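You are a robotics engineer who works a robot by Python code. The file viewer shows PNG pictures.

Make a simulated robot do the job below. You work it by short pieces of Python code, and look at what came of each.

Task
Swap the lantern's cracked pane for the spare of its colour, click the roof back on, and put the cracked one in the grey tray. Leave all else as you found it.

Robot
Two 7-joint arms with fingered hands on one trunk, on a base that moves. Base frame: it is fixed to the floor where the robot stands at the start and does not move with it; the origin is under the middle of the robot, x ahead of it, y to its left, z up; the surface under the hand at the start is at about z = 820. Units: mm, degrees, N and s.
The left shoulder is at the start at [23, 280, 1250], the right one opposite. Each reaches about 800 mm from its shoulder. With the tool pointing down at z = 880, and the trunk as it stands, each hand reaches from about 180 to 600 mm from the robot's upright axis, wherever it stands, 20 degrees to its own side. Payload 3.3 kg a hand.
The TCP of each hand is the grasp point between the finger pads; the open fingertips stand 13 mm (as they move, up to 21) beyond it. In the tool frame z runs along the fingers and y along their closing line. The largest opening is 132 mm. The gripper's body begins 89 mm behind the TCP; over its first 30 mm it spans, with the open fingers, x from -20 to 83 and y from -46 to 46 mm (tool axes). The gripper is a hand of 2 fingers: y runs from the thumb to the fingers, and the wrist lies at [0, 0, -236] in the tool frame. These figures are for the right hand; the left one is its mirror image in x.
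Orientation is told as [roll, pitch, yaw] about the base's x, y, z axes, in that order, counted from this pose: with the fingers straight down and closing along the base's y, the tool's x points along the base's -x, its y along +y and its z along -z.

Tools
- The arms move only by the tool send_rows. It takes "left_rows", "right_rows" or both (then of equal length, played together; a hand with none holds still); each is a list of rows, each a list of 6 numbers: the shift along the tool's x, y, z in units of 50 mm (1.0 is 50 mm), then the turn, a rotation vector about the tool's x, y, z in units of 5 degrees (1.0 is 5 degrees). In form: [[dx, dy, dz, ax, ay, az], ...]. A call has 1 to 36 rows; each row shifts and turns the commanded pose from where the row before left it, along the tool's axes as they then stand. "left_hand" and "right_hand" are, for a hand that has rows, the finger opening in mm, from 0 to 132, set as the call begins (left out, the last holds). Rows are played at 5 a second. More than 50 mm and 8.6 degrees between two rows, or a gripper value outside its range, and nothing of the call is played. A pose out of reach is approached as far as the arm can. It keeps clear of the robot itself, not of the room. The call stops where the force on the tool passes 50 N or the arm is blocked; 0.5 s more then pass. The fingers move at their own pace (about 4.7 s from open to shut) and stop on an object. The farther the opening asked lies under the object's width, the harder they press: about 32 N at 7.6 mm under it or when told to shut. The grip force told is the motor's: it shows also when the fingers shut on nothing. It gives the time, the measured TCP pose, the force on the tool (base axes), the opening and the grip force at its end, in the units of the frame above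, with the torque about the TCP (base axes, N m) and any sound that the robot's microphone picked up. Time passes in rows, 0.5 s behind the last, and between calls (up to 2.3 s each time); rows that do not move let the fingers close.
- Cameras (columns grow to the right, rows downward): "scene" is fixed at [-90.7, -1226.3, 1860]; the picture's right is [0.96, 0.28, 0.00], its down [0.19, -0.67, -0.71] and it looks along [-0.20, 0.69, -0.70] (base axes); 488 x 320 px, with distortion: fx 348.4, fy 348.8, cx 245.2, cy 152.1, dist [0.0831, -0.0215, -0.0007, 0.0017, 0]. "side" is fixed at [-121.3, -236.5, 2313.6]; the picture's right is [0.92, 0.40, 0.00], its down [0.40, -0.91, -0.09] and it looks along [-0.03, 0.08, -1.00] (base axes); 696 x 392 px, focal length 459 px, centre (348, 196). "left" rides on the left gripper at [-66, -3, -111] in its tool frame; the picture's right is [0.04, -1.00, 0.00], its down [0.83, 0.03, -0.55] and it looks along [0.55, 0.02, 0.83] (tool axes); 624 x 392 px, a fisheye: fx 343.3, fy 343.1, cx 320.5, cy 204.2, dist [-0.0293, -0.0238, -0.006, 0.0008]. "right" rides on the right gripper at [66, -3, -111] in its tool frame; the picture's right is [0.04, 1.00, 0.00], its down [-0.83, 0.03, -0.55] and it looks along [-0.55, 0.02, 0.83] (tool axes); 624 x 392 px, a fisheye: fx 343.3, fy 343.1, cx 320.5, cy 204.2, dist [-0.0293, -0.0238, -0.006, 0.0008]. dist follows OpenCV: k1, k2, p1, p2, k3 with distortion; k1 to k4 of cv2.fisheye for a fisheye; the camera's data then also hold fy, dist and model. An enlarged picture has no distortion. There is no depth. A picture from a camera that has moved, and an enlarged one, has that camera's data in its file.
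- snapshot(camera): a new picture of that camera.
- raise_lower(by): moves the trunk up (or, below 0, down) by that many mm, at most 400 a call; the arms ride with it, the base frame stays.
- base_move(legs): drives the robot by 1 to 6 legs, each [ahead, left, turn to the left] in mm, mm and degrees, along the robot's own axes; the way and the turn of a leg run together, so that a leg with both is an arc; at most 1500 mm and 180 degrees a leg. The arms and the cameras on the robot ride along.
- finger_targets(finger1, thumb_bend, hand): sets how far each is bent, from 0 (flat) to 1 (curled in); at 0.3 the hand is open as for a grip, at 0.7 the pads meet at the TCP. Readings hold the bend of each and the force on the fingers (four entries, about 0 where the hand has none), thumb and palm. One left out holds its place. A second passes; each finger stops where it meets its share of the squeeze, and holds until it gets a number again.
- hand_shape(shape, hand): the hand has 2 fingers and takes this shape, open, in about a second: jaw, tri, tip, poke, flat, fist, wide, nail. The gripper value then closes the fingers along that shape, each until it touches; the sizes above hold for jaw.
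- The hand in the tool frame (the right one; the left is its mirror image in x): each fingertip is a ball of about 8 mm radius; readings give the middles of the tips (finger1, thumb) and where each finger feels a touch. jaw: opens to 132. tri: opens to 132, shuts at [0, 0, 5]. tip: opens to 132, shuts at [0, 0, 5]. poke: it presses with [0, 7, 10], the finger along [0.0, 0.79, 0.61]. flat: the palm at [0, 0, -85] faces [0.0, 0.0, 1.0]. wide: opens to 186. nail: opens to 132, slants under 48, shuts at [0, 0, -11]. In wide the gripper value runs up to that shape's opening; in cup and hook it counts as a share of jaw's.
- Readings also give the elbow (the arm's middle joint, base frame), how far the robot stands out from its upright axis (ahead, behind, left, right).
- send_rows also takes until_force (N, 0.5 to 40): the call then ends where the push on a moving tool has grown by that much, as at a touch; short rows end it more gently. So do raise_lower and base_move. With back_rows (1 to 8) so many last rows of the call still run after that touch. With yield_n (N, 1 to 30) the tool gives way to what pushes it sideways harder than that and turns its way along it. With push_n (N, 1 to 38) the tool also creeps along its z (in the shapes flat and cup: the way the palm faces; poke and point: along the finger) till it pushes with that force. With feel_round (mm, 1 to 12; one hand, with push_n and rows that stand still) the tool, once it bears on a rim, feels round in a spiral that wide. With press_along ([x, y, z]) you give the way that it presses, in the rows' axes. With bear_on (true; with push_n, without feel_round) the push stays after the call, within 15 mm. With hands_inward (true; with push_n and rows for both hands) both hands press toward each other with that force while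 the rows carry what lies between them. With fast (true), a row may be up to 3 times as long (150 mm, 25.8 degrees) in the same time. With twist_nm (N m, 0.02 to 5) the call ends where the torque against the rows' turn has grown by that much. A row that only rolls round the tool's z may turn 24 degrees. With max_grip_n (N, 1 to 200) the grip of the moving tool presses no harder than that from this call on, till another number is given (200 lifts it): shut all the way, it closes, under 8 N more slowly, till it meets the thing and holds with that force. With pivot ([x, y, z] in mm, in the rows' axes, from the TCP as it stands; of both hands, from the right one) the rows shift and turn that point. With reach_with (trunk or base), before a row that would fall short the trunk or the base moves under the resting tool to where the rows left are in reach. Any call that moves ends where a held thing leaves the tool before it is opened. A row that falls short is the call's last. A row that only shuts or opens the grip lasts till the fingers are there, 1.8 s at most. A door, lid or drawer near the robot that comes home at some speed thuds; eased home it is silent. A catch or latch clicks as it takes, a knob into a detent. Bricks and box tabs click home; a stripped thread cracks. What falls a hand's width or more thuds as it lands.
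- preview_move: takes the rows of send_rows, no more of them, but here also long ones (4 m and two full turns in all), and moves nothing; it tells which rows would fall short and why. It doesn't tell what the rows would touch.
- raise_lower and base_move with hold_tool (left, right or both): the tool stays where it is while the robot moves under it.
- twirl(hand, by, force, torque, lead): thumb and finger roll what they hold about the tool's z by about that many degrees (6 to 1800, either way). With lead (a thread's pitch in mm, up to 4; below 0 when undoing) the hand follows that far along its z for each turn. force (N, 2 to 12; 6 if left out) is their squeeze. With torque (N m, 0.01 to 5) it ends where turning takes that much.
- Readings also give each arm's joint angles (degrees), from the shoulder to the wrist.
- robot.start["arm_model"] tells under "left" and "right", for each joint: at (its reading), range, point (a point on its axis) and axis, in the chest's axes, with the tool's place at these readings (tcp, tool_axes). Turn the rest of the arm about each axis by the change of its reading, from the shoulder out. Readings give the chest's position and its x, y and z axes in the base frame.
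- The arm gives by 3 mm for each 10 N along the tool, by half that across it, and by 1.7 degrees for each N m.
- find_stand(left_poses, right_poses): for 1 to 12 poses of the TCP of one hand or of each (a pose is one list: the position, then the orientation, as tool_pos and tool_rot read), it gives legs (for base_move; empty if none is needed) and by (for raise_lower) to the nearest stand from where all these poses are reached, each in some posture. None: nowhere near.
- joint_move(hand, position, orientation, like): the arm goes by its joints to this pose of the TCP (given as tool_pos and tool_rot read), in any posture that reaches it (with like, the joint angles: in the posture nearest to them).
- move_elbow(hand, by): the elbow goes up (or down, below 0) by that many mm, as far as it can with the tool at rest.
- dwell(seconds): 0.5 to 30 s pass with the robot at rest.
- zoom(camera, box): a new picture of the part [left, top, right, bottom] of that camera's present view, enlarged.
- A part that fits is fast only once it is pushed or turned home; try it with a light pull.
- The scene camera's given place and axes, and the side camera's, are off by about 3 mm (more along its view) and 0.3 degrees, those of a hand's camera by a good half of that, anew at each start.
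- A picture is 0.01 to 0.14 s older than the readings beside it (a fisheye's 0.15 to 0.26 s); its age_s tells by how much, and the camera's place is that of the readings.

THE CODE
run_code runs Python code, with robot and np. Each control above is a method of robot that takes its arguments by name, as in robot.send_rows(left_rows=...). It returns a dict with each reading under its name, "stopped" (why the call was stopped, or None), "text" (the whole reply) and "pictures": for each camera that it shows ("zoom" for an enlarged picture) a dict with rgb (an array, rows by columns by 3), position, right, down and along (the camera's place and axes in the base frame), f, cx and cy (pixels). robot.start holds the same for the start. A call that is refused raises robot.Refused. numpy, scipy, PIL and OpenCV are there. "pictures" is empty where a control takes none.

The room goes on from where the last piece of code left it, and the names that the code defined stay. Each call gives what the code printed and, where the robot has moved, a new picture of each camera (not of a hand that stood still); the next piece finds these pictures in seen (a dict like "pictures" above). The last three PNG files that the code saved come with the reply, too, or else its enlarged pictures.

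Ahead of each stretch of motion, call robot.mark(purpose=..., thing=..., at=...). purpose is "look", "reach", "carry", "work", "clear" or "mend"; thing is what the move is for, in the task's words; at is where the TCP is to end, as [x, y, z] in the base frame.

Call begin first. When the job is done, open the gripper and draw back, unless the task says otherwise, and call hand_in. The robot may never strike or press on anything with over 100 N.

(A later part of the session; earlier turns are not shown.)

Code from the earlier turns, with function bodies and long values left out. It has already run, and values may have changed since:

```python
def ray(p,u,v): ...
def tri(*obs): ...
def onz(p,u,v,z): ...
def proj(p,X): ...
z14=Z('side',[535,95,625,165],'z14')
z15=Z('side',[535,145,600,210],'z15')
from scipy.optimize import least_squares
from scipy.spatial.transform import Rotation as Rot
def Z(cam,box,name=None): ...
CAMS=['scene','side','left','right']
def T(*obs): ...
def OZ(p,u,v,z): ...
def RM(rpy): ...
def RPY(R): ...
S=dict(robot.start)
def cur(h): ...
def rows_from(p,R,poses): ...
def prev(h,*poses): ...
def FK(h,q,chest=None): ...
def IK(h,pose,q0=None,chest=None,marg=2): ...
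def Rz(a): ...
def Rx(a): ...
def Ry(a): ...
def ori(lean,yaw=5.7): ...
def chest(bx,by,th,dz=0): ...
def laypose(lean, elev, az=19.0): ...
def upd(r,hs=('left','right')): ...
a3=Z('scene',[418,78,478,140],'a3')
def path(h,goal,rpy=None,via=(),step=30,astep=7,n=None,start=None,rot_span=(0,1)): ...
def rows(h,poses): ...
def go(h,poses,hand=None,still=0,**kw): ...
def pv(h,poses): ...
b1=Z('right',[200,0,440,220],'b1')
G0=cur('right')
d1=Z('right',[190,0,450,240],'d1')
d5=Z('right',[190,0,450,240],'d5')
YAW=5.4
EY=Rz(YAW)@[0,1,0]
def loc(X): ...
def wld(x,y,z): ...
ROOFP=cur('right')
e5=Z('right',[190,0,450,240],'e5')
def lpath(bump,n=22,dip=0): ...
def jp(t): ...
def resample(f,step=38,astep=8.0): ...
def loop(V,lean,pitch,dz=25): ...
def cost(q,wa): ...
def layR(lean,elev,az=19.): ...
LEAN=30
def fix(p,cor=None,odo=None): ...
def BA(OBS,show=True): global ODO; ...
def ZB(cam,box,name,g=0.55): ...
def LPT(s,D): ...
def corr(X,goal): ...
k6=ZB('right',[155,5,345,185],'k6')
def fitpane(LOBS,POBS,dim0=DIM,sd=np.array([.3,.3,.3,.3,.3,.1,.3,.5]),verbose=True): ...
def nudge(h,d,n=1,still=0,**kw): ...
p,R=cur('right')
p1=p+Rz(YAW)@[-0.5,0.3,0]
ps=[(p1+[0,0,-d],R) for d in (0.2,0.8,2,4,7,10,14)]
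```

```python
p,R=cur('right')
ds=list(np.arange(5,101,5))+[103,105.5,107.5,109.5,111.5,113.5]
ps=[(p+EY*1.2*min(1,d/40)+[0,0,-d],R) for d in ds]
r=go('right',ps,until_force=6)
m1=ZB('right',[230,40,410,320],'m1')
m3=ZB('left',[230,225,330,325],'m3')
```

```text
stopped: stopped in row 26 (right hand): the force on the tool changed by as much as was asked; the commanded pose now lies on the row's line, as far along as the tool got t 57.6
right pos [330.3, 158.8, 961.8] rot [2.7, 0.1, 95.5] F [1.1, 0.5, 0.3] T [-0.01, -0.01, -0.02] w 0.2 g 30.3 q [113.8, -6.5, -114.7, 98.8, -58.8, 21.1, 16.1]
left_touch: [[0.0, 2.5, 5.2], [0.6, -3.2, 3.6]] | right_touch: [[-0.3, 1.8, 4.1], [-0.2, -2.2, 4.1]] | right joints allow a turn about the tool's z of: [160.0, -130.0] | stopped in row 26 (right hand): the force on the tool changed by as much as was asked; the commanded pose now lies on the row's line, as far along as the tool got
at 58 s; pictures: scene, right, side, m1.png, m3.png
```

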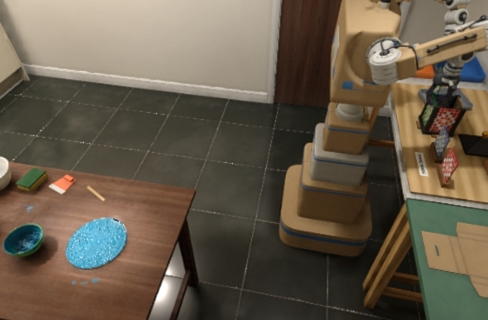

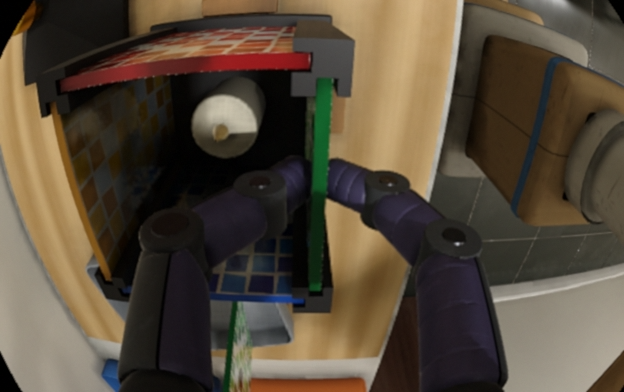

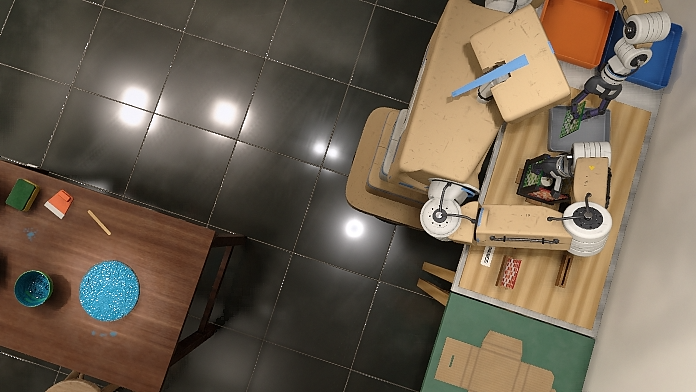

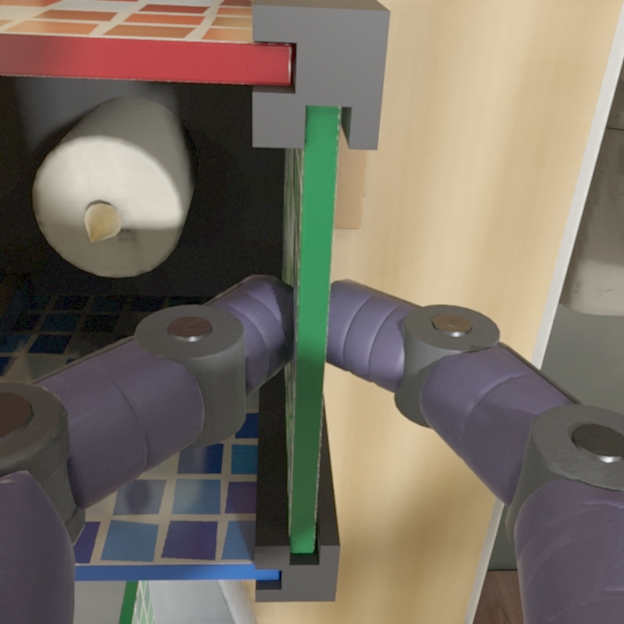

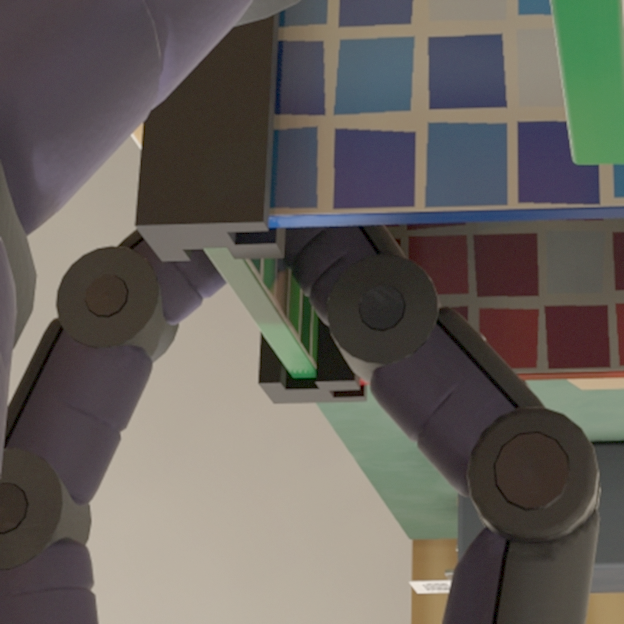

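```python
robot.mark(purpose='clear',thing='green spare pane',at=[330,159,1005])
p,R=cur('right')
first=[(p,R)]*2+[(p+[0,0,d],R) for d in (5,17,34)]
rest=path('right',[535,79.7,925],[0,0,95.4],via=[p+[0,0,75],[450,115,1040],[537,80,1020],[535,80,975]],start=first[-1],step=34)[1:]
print([loc(q[0]).round() for q in rest])
if pv('right',first+rest):
    robot.mark(purpose='reach',thing='lantern roof',at=[535,80,910])
    r=go('right',first+rest,hand=42)
    n1=Z('right',[190,0,450,240],'n1')
    n2=Z('scene',[415,85,488,160],'n2')
```

```text
[array([ -25.,  -12., 1019.]), array([   2.,  -25., 1025.]), array([  30.,  -39., 1027.]), array([  58.,  -53., 1024.]), array([  85.,  -66., 1019.]), array([ 111.,  -79., 1008.]), array([133., -91., 989.]), array([145., -97., 962.]), array([148., -99., 937.]), array([148., -99., 925.])]
every row is in reach
right fingertips at the last pose, as now bent (base frame): [[530.0, 80.0, 919.0], [543.0, 81.0, 920.0]]
stopped: None t 62.7
right pos [536.3, 82.5, 925.7] rot [0.4, -0.1, 95.6] F [0.2, -0.8, 0.0] T [0.0, 0.0, 0.0] w 43.0 g 0.1 q [100.6, -9.9, -139.8, 43.0, -56.4, 42.9, -27.8]
left_touch: [[0.3, 2.6, 4.8], [-0.4, -2.9, 4.3]] | right joints allow a turn about the tool's z of: [80.0, -150.0]
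at 63 s; pictures: scene, right, side, n1.png, n2.png
```

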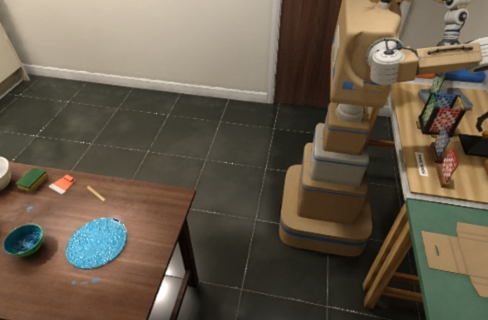

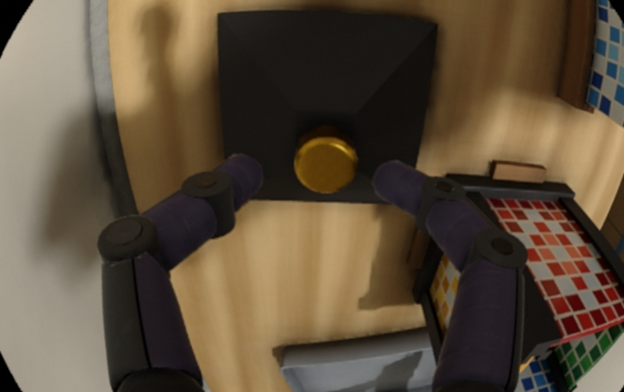

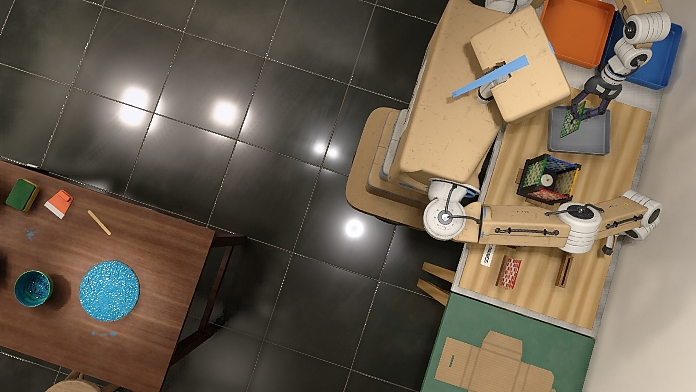

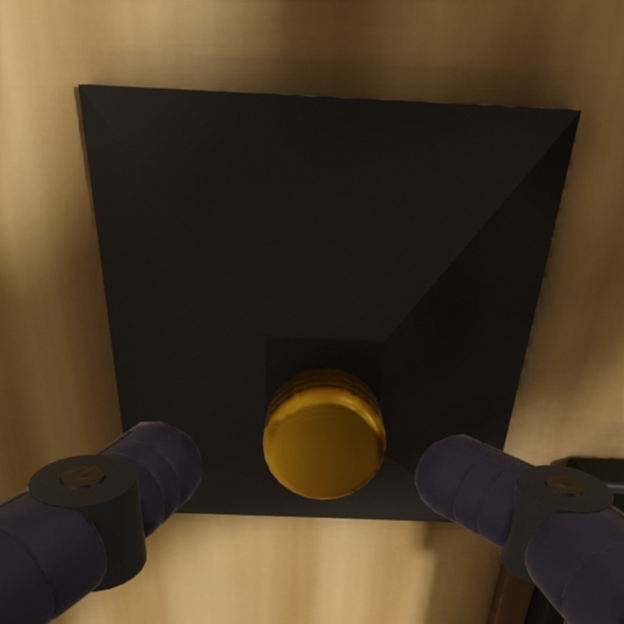

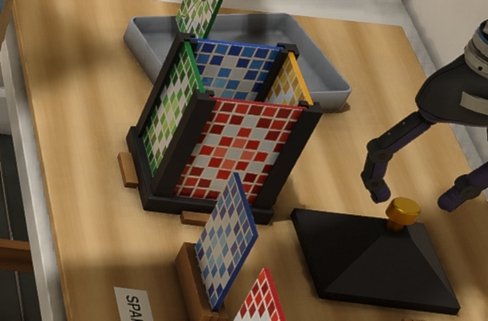

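```python
def roofpose(p,pts,pose):
    M=[(60.6,-60.6,0),(-60.6,-60.6,0),(14,-14,38.5),(-14,-14,38.5),(0,0,66)]
    RR=[ray(fix(p),*q) for q in pts]
    def res(x):
        Q=Rz(YAW)@Rot.from_rotvec(np.radians(x[3:])).as_matrix()
        return np.concatenate([np.cross(d,x[:3]+Q@(np.array(m)-[0,0,66])-o) for m,(o,d) in zip(M,RR)]+[x[3:5]*.15])
    s=least_squares(res,np.r_[pose[0],0,0,0])
    print('knob-TCP (local)',Rz(-YAW)@(s.x[:3]-pose[0]),'rot',s.x[3:],'res',np.abs(s.fun).max().round(2));return s.x
xn=roofpose(n1,[(79,86),(581,112),(267,338),(386,343),(324,445)],cur('right'))
xe=roofpose(e5,[(46,98),(597,124),(249,372),(381,377),(310,495)],ROOFP)
xd=roofpose(d1,[(37,87),(592,114),(247,367),(380,372),(312,490)],G0)
xd5=roofpose(d5,[(42,97),(588,123),(248,370),(381,374),(313,490)],(np.array([379.6,166,1087.3]),None))
```

```text
knob-TCP (local) [ -2.24  -2.72 -10.38] rot [1.03 0.32 0.34] res 0.44
knob-TCP (local) [ 0.2  -1.62  7.52] rot [1.78 0.42 0.3 ] res 0.43
knob-TCP (local) [ 1.56 -0.88  5.56] rot [ 0.29 -0.41  0.26] res 0.55
knob-TCP (local) [ 0.22 -1.53  8.29] rot [ 1.91 -0.47  0.26] res 0.51
at 63 s; pictures: none, as the robot has not moved
```

```python
r=nudge('right',[-2.4,-0.8,-15.5],n=3,hand=32)
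r=upd(robot.send_rows(right_rows=[[0]*6]*4,right_hand=10,max_grip_n=200),['right'])
n3=Z('right',[190,0,450,240],'n3')
```

```text
stopped: None t 63.8
right pos [534.1, 79.4, 909.6] rot [0.4, -0.3, 95.6] F [-0.1, 0.1, 0.2] T [0.01, 0.01, -0.01] w 31.8 g 0.0 q [97.6, -9.6, -137.7, 40.9, -58.2, 40.2, -30.2]
left_touch: [[-0.2, 1.9, 4.8], [0.1, -2.7, 4.5]] | right joints allow a turn about the tool's z of: [80.0, -150.0]
stopped: None t 65.3
right pos [534.2, 79.3, 909.3] rot [0.4, -0.2, 95.6] F [-0.2, 0.6, 0.0] T [0.0, 0.03, 0.03] w 23.4 g 32.2 q [97.5, -9.6, -137.7, 40.9, -58.2, 40.2, -30.2]
left_mean force: [0.07, 0.21, -1.18] | left_touch: [[-0.1, 1.9, 4.8], [-0.3, -3.1, 4.2]] | right_mean force: [0.09, -0.11, 0.21] | right_touch: [[-1.1, 11.5, 3.3], [-0.4, -13.3, 4.0]] | right joints allow a turn about the tool's z of: [80.0, -150.0]
at 65 s; pictures: scene, right, side, n3.png
```

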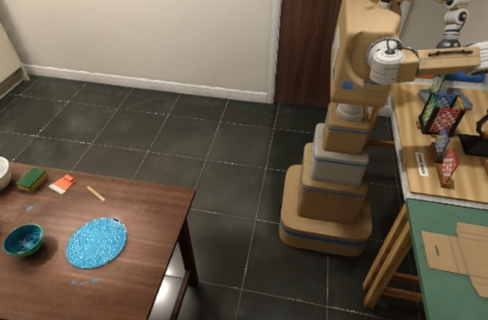

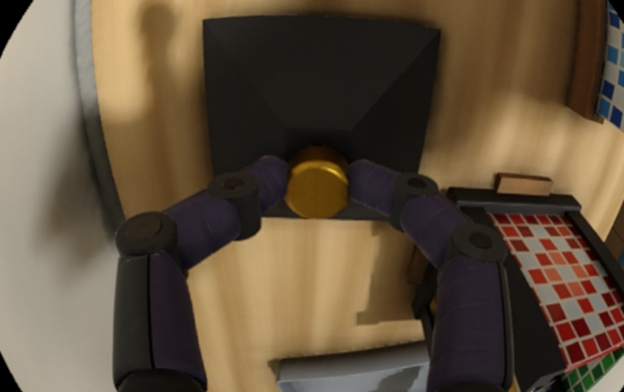

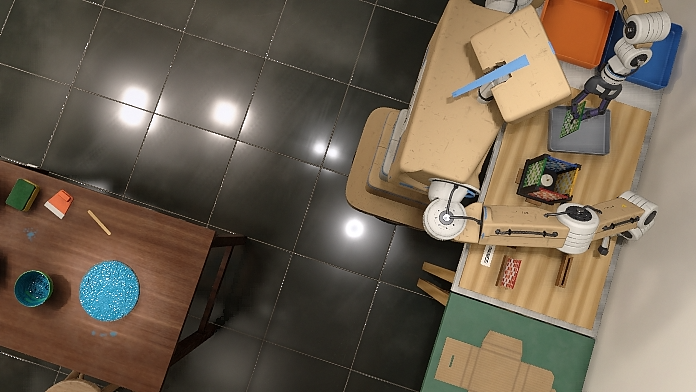

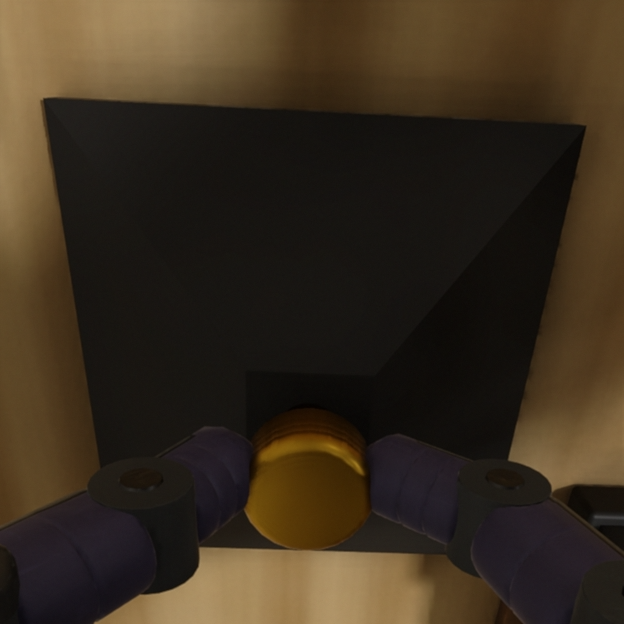

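```python
p,R=cur('right')
ps=path('right',[378.4,164.3,1056],[0.4,-0.2,95.5],via=[[536,79,1060],[545,76,1110],[480,112,1115],[380,163,1110]],step=34)
print([loc(q[0]).round() for q in ps])
if pv('right',ps):
    robot.mark(purpose='carry',thing='lantern roof',at=[378,164,1041])
    r=go('right',ps,still=2)
    o1=ZB('right',[190,0,450,240],'o1')
    o2=ZB('left',[225,215,415,392],'o2')
    o3=ZB('scene',[418,78,478,140],'o3')
```

```text
[array([147., -99., 922.]), array([147., -99., 947.]), array([148., -99., 978.]), array([ 147.,  -99., 1009.]), array([ 144.,  -96., 1040.]), array([ 135.,  -90., 1069.]), array([ 117.,  -77., 1090.]), array([  93.,  -61., 1100.]), array([  67.,  -43., 1102.]), array([  41.,  -27., 1097.]), array([  17.,  -11., 1086.]), array([   2.,   -2., 1068.]), array([  -0.,    0., 1056.])]
every row is in reach
right fingertips at the last pose, as now bent (base frame): [[360.0, 163.0, 1051.0], [395.0, 166.0, 1052.0]]
stopped: None t 69.1
right pos [377.7, 166.5, 1056.9] rot [0.4, -0.2, 95.6] F [0.7, 0.1, -2.4] T [0.02, -0.03, 0.0] w 23.4 g 32.2 q [124.4, -6.0, -111.0, 87.2, -66.4, 34.7, 4.7]
left_mean force: [-0.2, 0.08, -1.42] | left_touch: [[-0.6, 2.5, 4.1], [0.4, -3.1, 4.7]] | right_mean force: [0.13, -0.02, -1.87] | right_touch: [[-1.1, 12.1, 4.3], [-1.1, -13.2, 3.4]] | right joints allow a turn about the tool's z of: [170.0, -180.0]
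at 69 s; pictures: scene, right, side, o1.png, o2.png, o3.png
```

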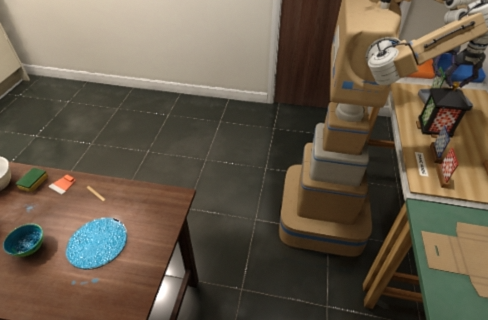

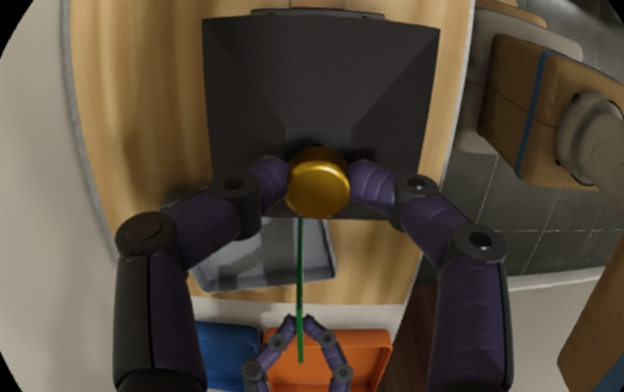

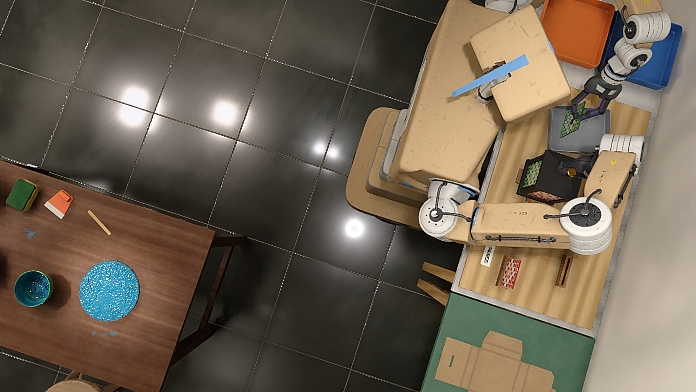

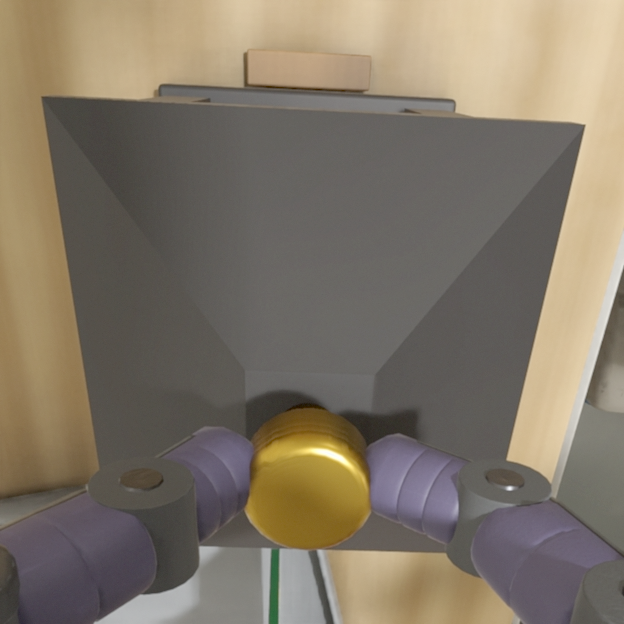

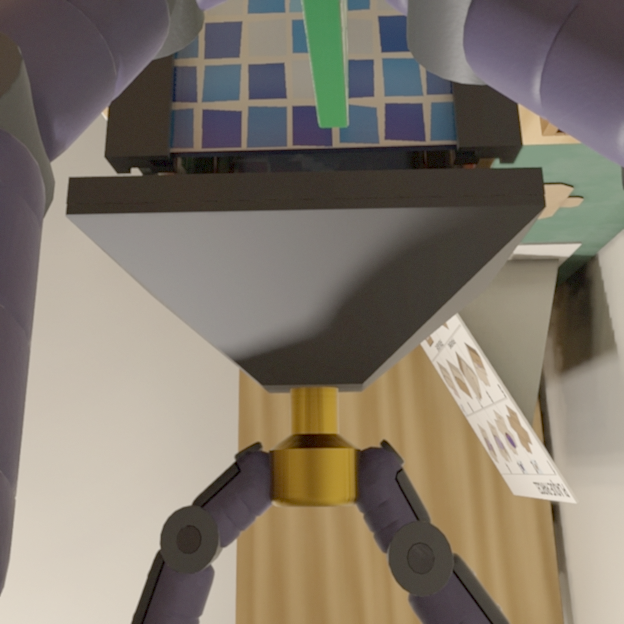

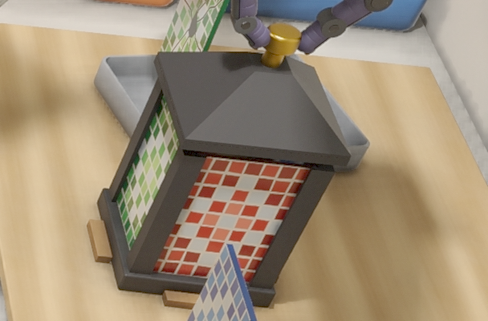

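```python
o4=ZB('side',[535,145,600,210],'o4')
o5=ZB('left',[230,240,290,300],'o5')
o6=ZB('left',[355,238,415,298],'o6')
```

```text
at 69 s; pictures: o4.png, o5.png, o6.png
```

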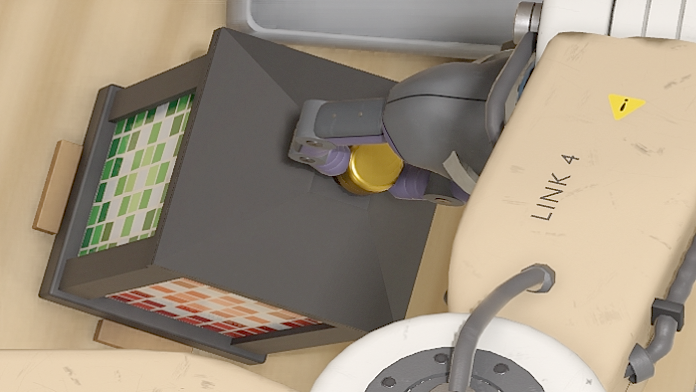

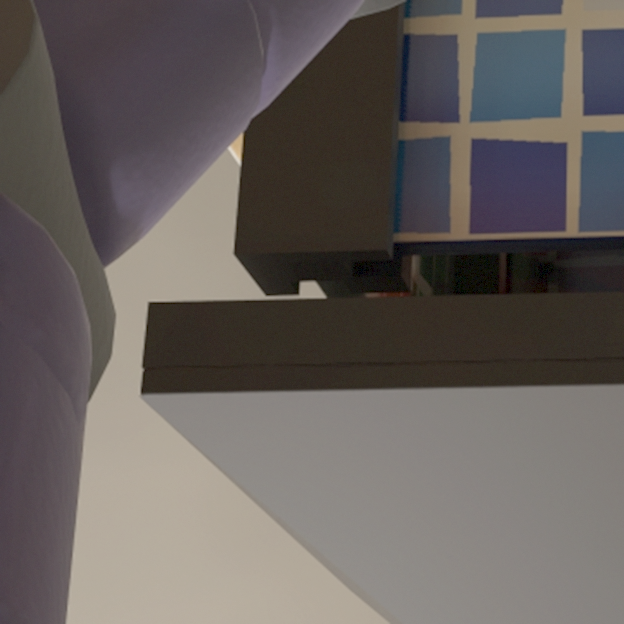

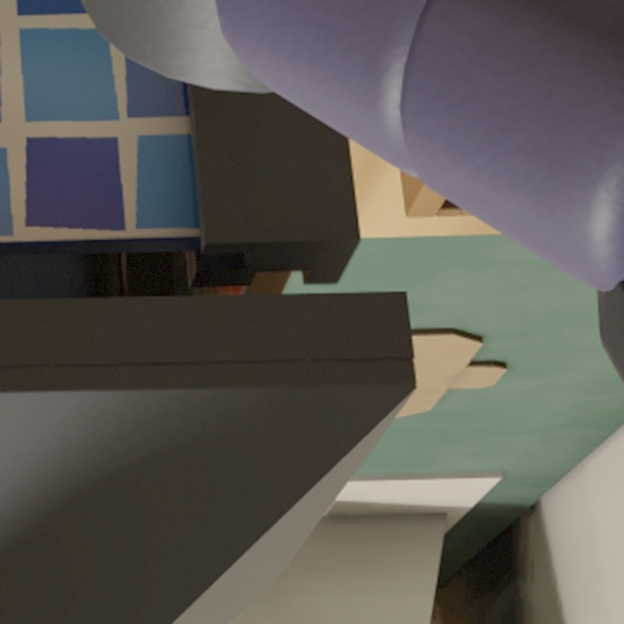

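```python
HR=60.8;H=55.8;ZR=978.4
# fixed references (local coords)
BASE=[loc(OZ(k6,*q,z)) for q,z in (((296,58),842),((452,64),842),((187,103),855),((555,121),855))];print(BASE)
REF=[(a3,153,68,(-HR,HR,ZR)),(a3,176,154,(-HR,-HR,ZR)),(a3,344,173,(HR,-HR,ZR)),(a3,279,50,(0,0,ZR+66)),
(z15,211,39,(-HR,HR,ZR)),(z15,449,113,(HR,HR,ZR)),(z15,362,174,(0,0,ZR+66)),
(o5,234,254,(-H,H,975)),(o6,360,238,(H,H,975)),(o5,267,295,(-H,38.8,975)),(o6,336,282,(H,38.8,975))]
NOW=[(o3,157,52,(-HR,HR,0)),(o3,181,137,(-HR,-HR,0)),(o3,350,156,(HR,-HR,0)),(o3,284,32,(0,0,66)),
(o4,222,27,(-HR,HR,0)),(o4,154,263,(-HR,-HR,0)),(o4,375,166,(0,0,66)),
(o5,141,394,(-HR,HR,0)),(o6,416,386,(HR,HR,0)),(o2,314,503,(0,0,66))]
def fitroof(REF,NOW):
    A=[(p['cam'],)+ray(fix(p),u,v)+(s,) for p,u,v,s in REF];B=[(p['cam'],)+ray(fix(p),u,v)+(s,) for p,u,v,s in NOW]
    def res(x):
        Rp=Rot.from_rotvec(np.radians(x[3:6])).as_matrix();r=[];cc={}
        for i,c in enumerate(CAMS):
            k=x[6+6*i:12+6*i];cc[c]=(k[:3],Rot.from_rotvec(np.radians(k[3:])).as_matrix());r+=list(k/[2.5,2.5,2.5,.3,.3,.3])
        for grp in (A,B):
            for c,o,dd,s in grp:
                X=s if grp is A else x[:3]+Rp@np.array(s)
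                r+=list(np.cross(cc[c][1]@dd,wld(*X)-o-cc[c][0])/(.5 if c in('scene','side') else .25))
        return np.array(r)
    s=least_squares(res,np.r_[0,0,990,0,0,0,np.zeros(24)],loss='soft_l1')
    print('roof centre',s.x[:3],'rot',s.x[3:6]);print(np.linalg.norm(s.fun[24:].reshape(-1,3),axis=1));return s.x
XR=fitroof(REF,NOW)
xo=roofpose(o1,[(41,97),(586,125),(245,371),(376,375),(309,493)],cur('right'))
print([loc(OZ(o1,*q,z)) for q,z in (((246,52),842),((371,57),842),((159,89),855),((456,103),855))],loc(xo[:3]))
```

```text
[array([ 26.31, -72.3 , 842.  ]), array([-24.4 , -73.23, 842.  ]), array([ 59.75, -58.58, 855.  ]), array([-58.53, -59.15, 855.  ])]
roof centre [ -2.4    1.2  993.36] rot [-0.83 -0.21 -0.72]
[1.29 5.31 1.38 0.57 1.37 2.35 1.46 0.73 0.78 0.28 0.51 1.05 1.78 1.35
 1.67 0.7  3.01 1.43 0.57 0.93 0.53]
knob-TCP (local) [ 0.83 -1.33  5.  ] rot [1.49 0.05 0.28] res 0.36
[array([ 26.98, -71.66, 842.  ]), array([-23.42, -72.42, 842.  ]), array([ 60.34, -57.63, 855.  ]), array([-57.88, -58.71, 855.  ])] [   0.15    1.04 1061.9 ]
at 69 s; pictures: none, as the robot has not moved
```

```python
def rel(p,c1,c2,ze,b):
    A=loc(OZ(p,*c1,ze));B=loc(OZ(p,*c2,ze));bb=[loc(OZ(p,*q,z)) for q,z in zip(b,(842,842,855,855))]
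    f=lambda a,b:np.degrees(np.arctan2(a[1]-b[1],a[0]-b[0]))
    print('edge mid',(A+B)/2,'len',np.linalg.norm(A-B),'yaw',f(A,B),'| cleat',(bb[0]+bb[1])/2,'base',(bb[2]+bb[3])/2,'yaw',f(bb[2],bb[3]))
rel(b1,(67,93),(559,117),978.4,[(252,57),(380,62),(163,95),(467,109)])
rel(o1,(41,97),(586,125),994,[(246,52),(371,57),(159,89),(456,103)])
```

```text
edge mid [  0.18 -60.84 978.4 ] len 123.19565739099738 yaw 0.23654968689943343 | cleat [ -0.16 -72.41 842.  ] base [ -0.65 -58.45 855.  ] yaw 0.3914185964341511
edge mid [  0.36 -57.79 994.  ] len 121.79261061328802 yaw 0.25442082264069876 | cleat [  1.78 -72.04 842.  ] base [  1.23 -58.17 855.  ] yaw 0.5227630394756629
at 69 s; pictures: none, as the robot has not moved
```

```python
p,R=cur('right');p1=p+Rz(YAW)@[1.9,-2.4,0];R1=Rz(YAW)@Rz(.3)@Rx(.4)@Rz(-YAW)@R
ps=[(p1+[0,0,-d],R1) for d in (2,4,6,8,10,12,14,16,18,20)]
robot.mark(purpose='work',thing='lantern roof',at=[379,164,1041])
r=go('right',ps,until_force=7)
o5=ZB('left',[230,240,290,300],'o5')
o6=ZB('left',[355,238,415,298],'o6')
o3=ZB('scene',[418,78,478,140],'o3')
```

```text
stopped: stopped in row 9 (right hand): the force on the tool changed by as much as was asked; the commanded pose now lies on the row's line, as far along as the tool got t 71.5
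right pos [379.6, 162.4, 1042.6] rot [0.4, -0.3, 95.6] F [0.2, 0.3, -0.3] T [0.02, 0.0, 0.04] w 23.7 g 31.7 q [122.6, -5.4, -111.5, 88.2, -65.7, 32.6, 5.1]
left_touch: [[0.6, 2.3, 4.8], [0.3, -3.5, 3.9]] | right_touch: [[-1.0, 11.5, 4.2], [-1.9, -13.5, 3.5]] | right joints allow a turn about the tool's z of: [170.0, -180.0] | stopped in row 9 (right hand): the force on the tool changed by as much as was asked; the commanded pose now lies on the row's line, as far along as the tool got
at 71 s; pictures: scene, right, side, o5.png, o6.png, o3.png
```

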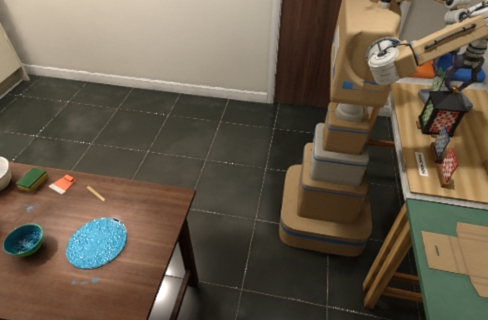

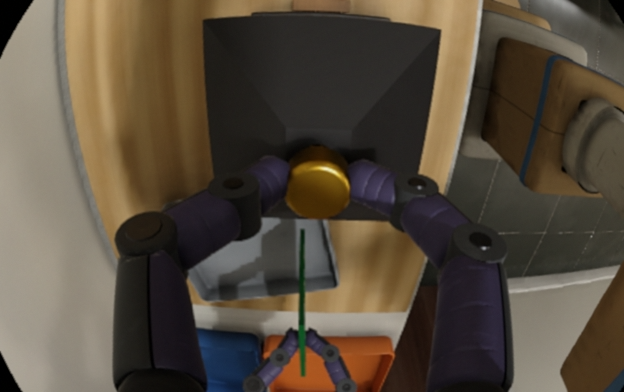

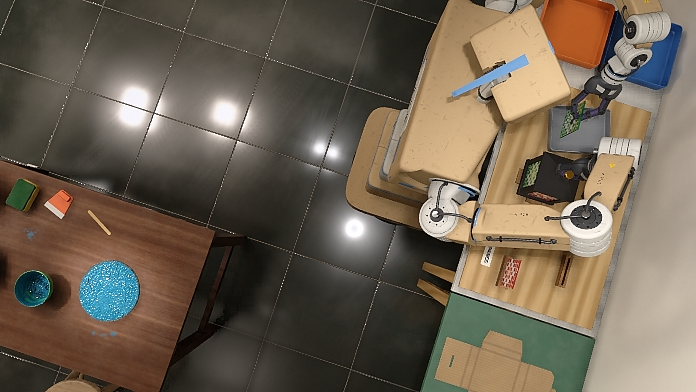

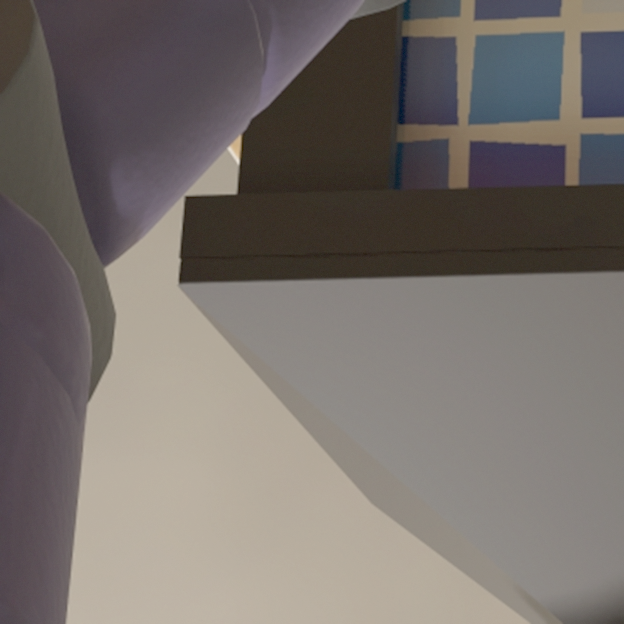

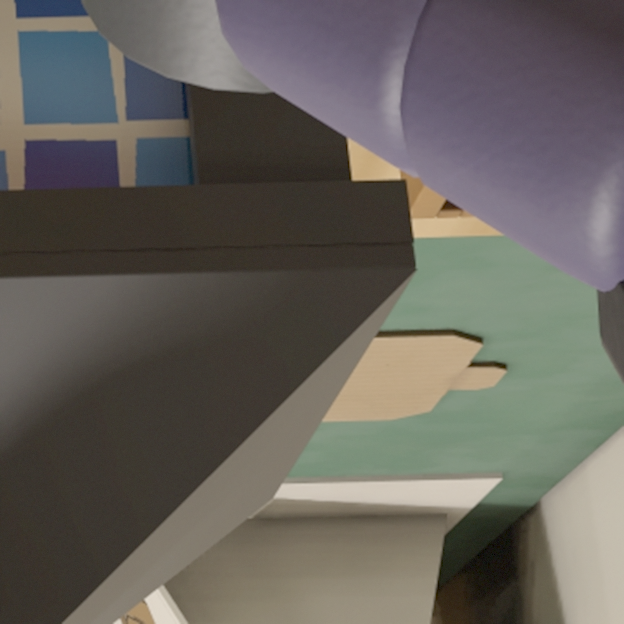

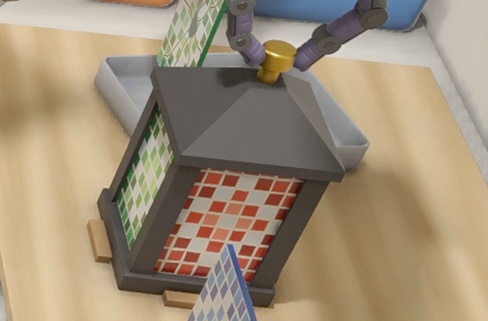

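```python
p,R=cur('right')
ps=[(p+[0,0,-d],R) for d in (1.5,3,4.5,6,7.5,9,10)]
r=go('right',ps,until_force=20)
print(S['right_fingertips'])
o5=ZB('left',[230,240,290,300],'o5')
o2=ZB('left',[225,215,415,392],'o2')
o3=ZB('scene',[418,78,478,140],'o3')
```

```text
stopped: stopped in row 7 (right hand): the force on the tool changed by as much as was asked; the commanded pose now lies on the row's line, as far along as the tool got t 73.8
right pos [380.1, 163.2, 1041.6] rot [0.4, -0.3, 95.6] F [0.6, -0.1, 1.7] T [0.0, 0.08, 0.0] w 24.0 g 32.1 q [122.3, -5.5, -111.5, 88.0, -65.8, 32.3, 5.0]
left_touch: [[0.7, 1.8, 4.9], [0.2, -3.0, 4.6]] | right_touch: [[-1.4, 12.1, 3.7], [-0.5, -12.8, 2.8]] | right joints allow a turn about the tool's z of: [170.0, -180.0] | heard: snap | stopped in row 7 (right hand): the force on the tool changed by as much as was asked; the commanded pose now lies on the row's line, as far along as the tool got
[[-0.4, 16.3, 4.1], [-0.4, -16.8, 3.3]]
at 74 s; pictures: scene, side, o5.png, o2.png, o3.png
```

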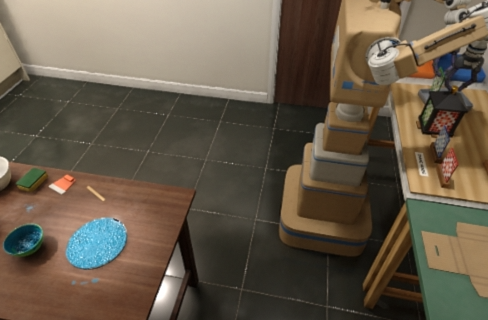

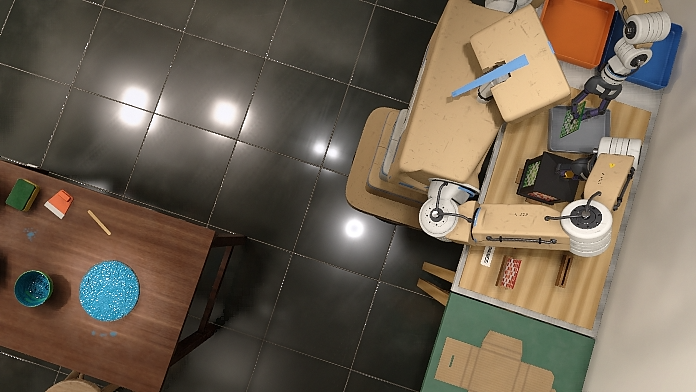

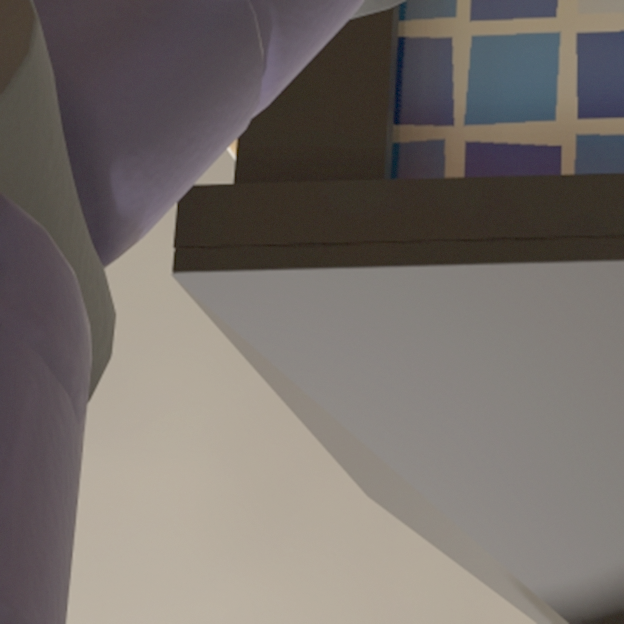

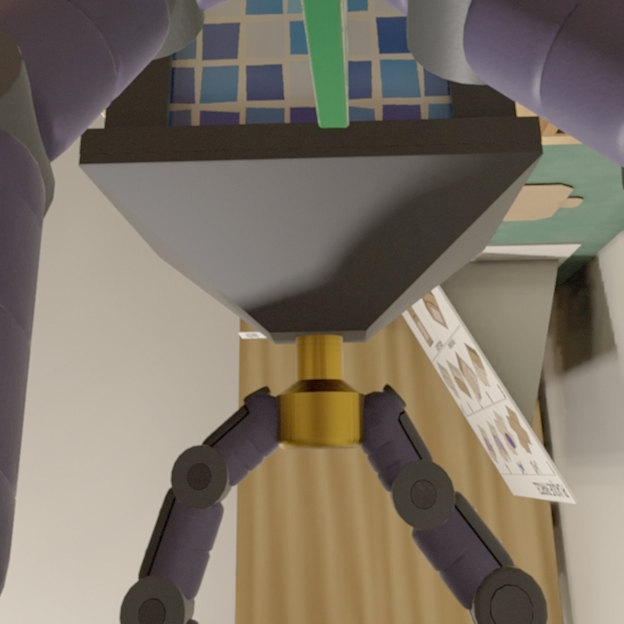

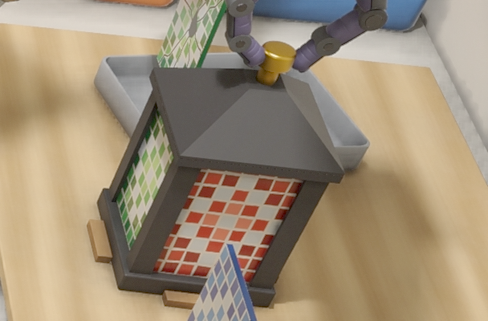

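```python
r=nudge('right',[0,0,1.5],n=2,still=3)
o5=ZB('left',[230,240,290,300],'o5')
```

```text
stopped: None t 74.8
right pos [380.0, 163.2, 1041.7] rot [0.4, -0.3, 95.6] F [1.4, -0.5, 0.7] T [0.01, 0.02, -0.02] w 24.0 g 32.1 q [122.3, -5.4, -111.4, 88.2, -65.8, 32.2, 5.1]
left_mean force: [-0.06, 0.33, -1.61] | left_touch: [[-0.3, 1.9, 4.6], [0.3, -2.4, 3.8]] | right_mean force: [1.24, 0.18, 0.57] | right_touch: [[-0.8, 11.5, 3.5], [-0.6, -12.8, 3.3]] | right joints allow a turn about the tool's z of: [170.0, -180.0]
at 75 s; pictures: scene, side, o5.png
```

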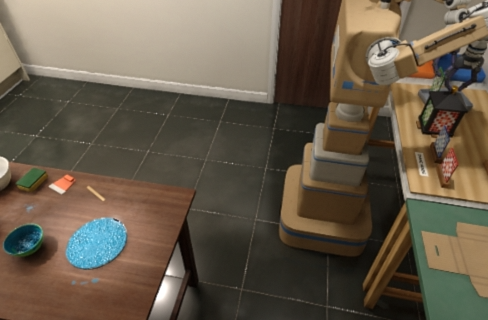

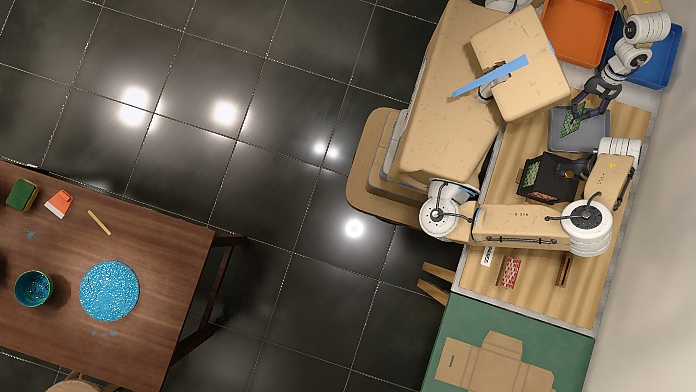

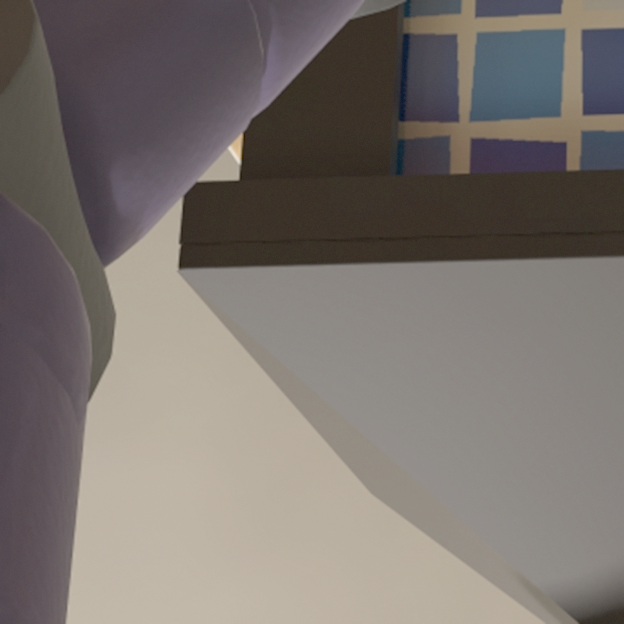

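```python
r=nudge('right',[0,0,1.4],n=1,still=4)
o5=ZB('left',[230,240,290,300],'o5')
```

```text
stopped: None t 76.1
right pos [380.1, 163.2, 1041.9] rot [0.4, -0.3, 95.6] F [-0.7, 0.7, -3.5] T [-0.01, 0.05, 0.01] w 23.9 g 31.7 q [122.3, -5.5, -111.5, 88.1, -65.9, 32.3, 5.0]
left_mean force: [-0.11, 0.12, -1.16] | left_touch: [[-0.3, 1.6, 4.8], [-0.2, -3.0, 4.3]] | right_mean force: [-0.29, 0.12, -4.41] | right_touch: [[-1.3, 11.5, 3.8], [-0.5, -12.8, 3.1]] | right joints allow a turn about the tool's z of: [170.0, -180.0]
at 76 s; pictures: scene, side, o5.png
```

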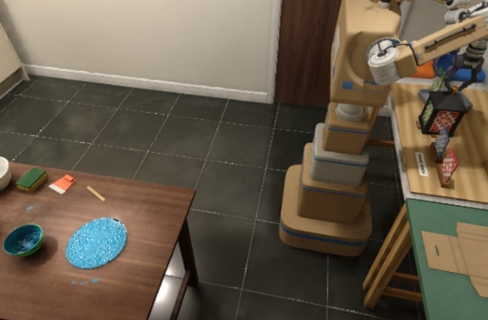

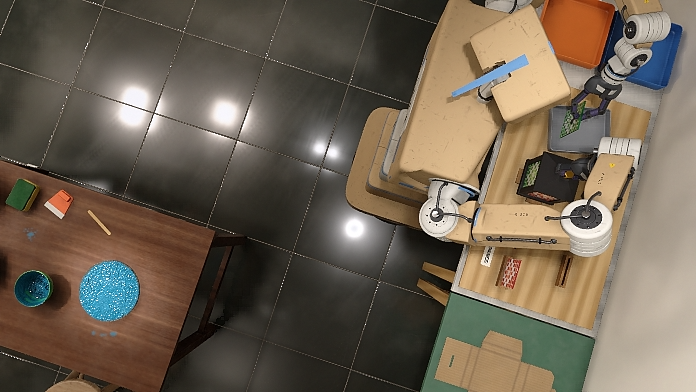

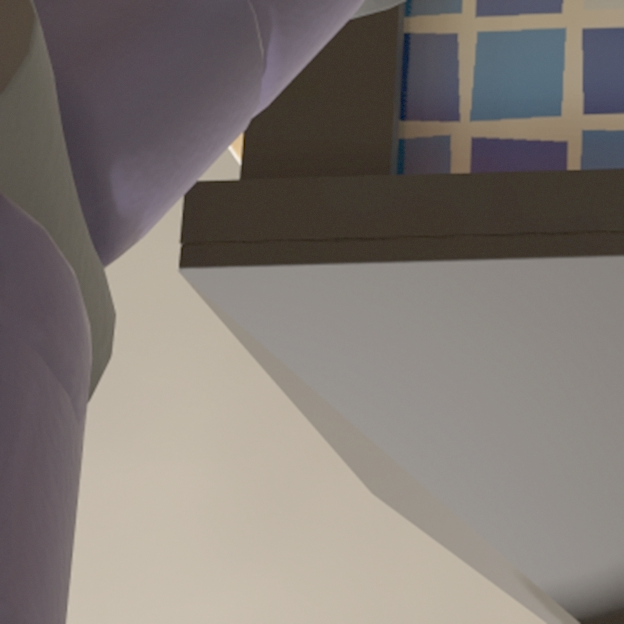

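```python
p,R=cur('right')
first=[(p+[0,0,-1.5],R)]*3+[(p+[0,0,d],R) for d in (5,18)]
rest=path('right',[350,20,1105],via=[p+[0,0,65]],start=first[-1],step=36)[1:]
print([q[0].round() for q in rest])
if pv('right',first+rest):
    robot.mark(purpose='clear',thing='lantern roof',at=[350,20,1105])
    r=go('right',first+rest,hand=60)
TC=np.array([OZ(z14,*q,865) for q in [(195,55),(184,308),(522,77),(514,335)]]);C=TC.mean(0)
u=TC[2]+TC[3]-TC[0]-TC[1];AZ=np.degrees(np.arctan2(u[1],u[0]));print(TC,C,AZ,np.linalg.norm(u)/2)
def tw(s,t,z): return np.r_[C[:2],0]+Rz(AZ)@np.array([s,t,z],float)
def tl(X): return Rz(-AZ)@(np.array(X)-np.r_[C[:2],0])
Rp=Rz(AZ)@Ry(-30);Rh=layR(LEAN,60,AZ)
T1=tw(77,0,848)+Rp@[0,2,106.5]
pl=path('left',T1,RPY(Rh),step=22,astep=5)
ball=np.array([0,23,4.5])
def arc(s0,zf):
    out=[]
    for a in (57,51,44,36,28,21,15,11.5):
        c=tw(s0,0,zf)+Rz(AZ)@Ry(-(90-a))@[-9,0,101]
        out.append((c-Rh@ball,Rh))
    return out,c
ar,c=arc(77,839)
out=[(c+Rz(AZ)@[-d,0,h]-layR(LEAN,e,AZ)@ball,layR(LEAN,e,AZ)) for d,h,e in ((5,0,65),(14,1,70),(24,2,75),(32,4,78))]
print(Rh@[0,1,0],[tl(q[0]).round() for q in pl+ar+out],tl(c))
pv('left',pl+ar+out)
q1=Z('right',[150,180,480,392],'q1')
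```

```text
[array([ 374.,  136., 1092.]), array([ 367.,  100., 1101.]), array([ 359.,   64., 1104.]), array([ 353.,   35., 1105.]), array([ 350.,   20., 1105.])]
every row is in reach
right fingertips at the last pose, as now bent (base frame): [[332.0, 17.0, 1101.0], [366.0, 21.0, 1102.0]]
stopped: None t 79.1
right pos [350.2, 20.2, 1105.3] rot [0.1, -0.5, 95.6] F [-0.4, 0.3, 0.0] T [0.02, -0.01, 0.01] w 60.4 g 0.0 q [136.4, 22.9, -110.4, 118.2, -67.7, 35.9, 5.5]
left_touch: [[0.8, 1.5, 5.3], [0.3, -2.8, 4.0]] | right joints allow a turn about the tool's z of: [170.0, -180.0]
[[319.1 408.7 865. ]
 [366.8 268.9 865. ]
 [496.3 471.5 865. ]
 [545.  329.2 865. ]] [431.8  369.57 865.  ] 19.10456546739318 188.05768396957353
[-0.82 -0.28 -0.5 ] [array([-61.,   7., 983.]), array([-49.,   7., 977.]), array([-35.,   6., 970.]), array([-21.,   5., 963.]), array([ -7.,   4., 956.]), array([  7.,   3., 949.]), array([ 18.,   2., 943.]), array([ 24.,   2., 940.]), array([ 32.,   2., 934.]), array([ 24.,   2., 927.]), array([ 16.,   2., 918.]), array([  8.,   2., 906.]), array([  2.,   2., 893.]), array([ -3.,   2., 882.]), array([ -5.,   2., 871.]), array([ -6.,   2., 865.]), array([-10.,   2., 864.]), array([-17.,   2., 863.]), array([-27.,   2., 862.]), array([-34.,   2., 863.])] [-23.77   0.   850.32]
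every row is in reach
left fingertips at the last pose, as now bent (base frame): [[395.0, 356.0, 858.0], [408.0, 361.0, 862.0]]
at 79 s; pictures: scene, right, side, q1.png
```

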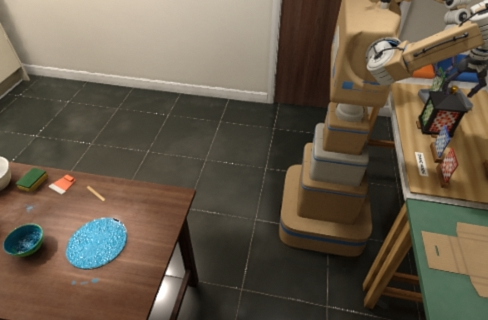

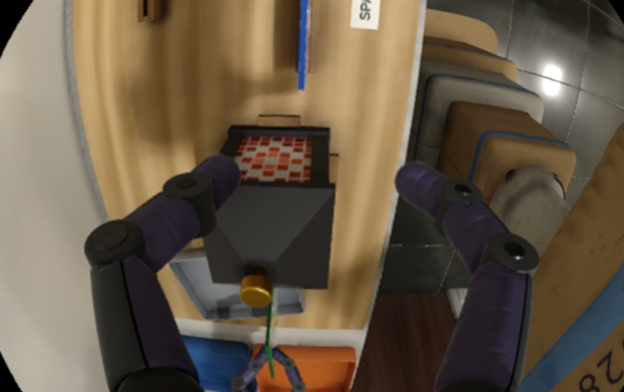

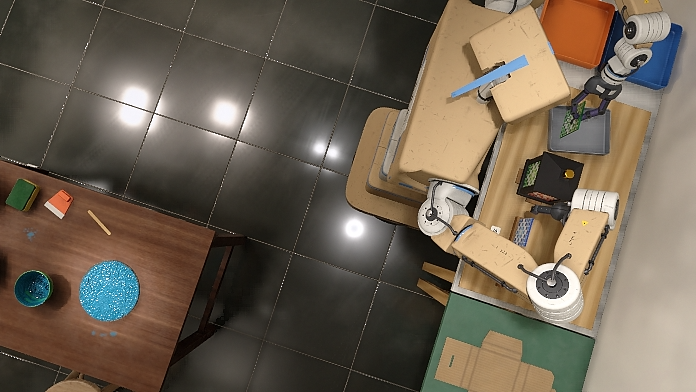

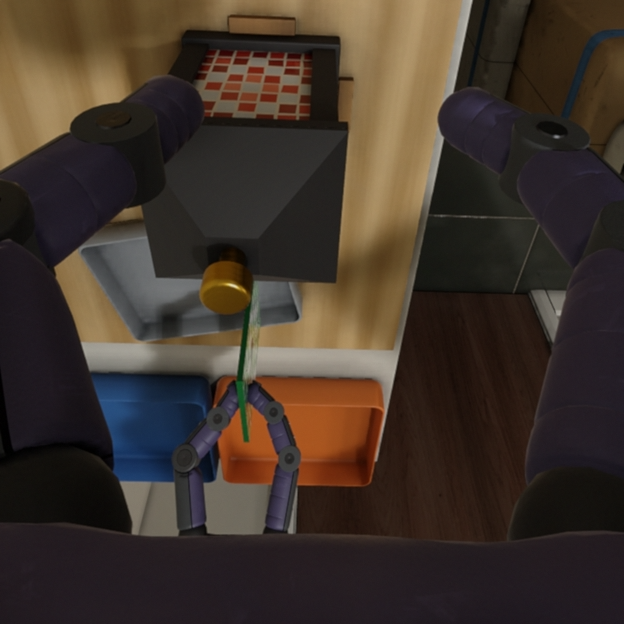

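```python
robot.mark(purpose='carry',thing='cracked pane',at=[float(x) for x in ar[-1][0].round()])
r=go('left',pl)
p,R=cur('left');print(tl(p))
r=go('left',[(p+[0,0,-d],R) for d in (2.5,5,7,9,11,13,15)],until_force=2.0)
print(tl(cur('left')[0]))
s1=Z('side',[535,95,625,165],'s1')
s2=Z('right',[160,240,320,392],'s2')
```

```text
stopped: None t 81.8
left pos [455.0, 376.8, 940.7] rot [-33.8, 25.4, 93.2] F [-0.1, 1.0, -1.5] T [-0.02, 0.02, -0.01] w 1.0 g 24.9 q [76.2, 49.0, -90.0, 116.9, -43.5, -31.1, -34.0]
left_touch: [[-0.1, 2.1, 4.3], [0.0, -2.5, 3.5]] | left joints allow a turn about the tool's z of: [140.0, -210.0]
[ 24.29  -0.77 940.7 ]
stopped: stopped in row 7 (left hand): the force on the tool changed by as much as was asked; the commanded pose now lies on the row's line, as far along as the tool got t 83.8
left pos [453.8, 377.6, 929.7] rot [-33.8, 25.3, 93.2] F [0.2, 0.2, -0.2] T [0.02, 0.0, 0.0] w 1.0 g 25.1 q [74.3, 49.0, -90.4, 115.9, -41.0, -31.6, -36.7]
left_touch: [[0.0, 2.6, 5.1], [0.1, -2.4, 4.1]] | left joints allow a turn about the tool's z of: [140.0, -220.0] | stopped in row 7 (left hand): the force on the tool changed by as much as was asked; the commanded pose now lies on the row's line, as far along as the tool got
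[ 23.41   0.38 929.7 ]
at 84 s; pictures: scene, left, side, s1.png, s2.png
```

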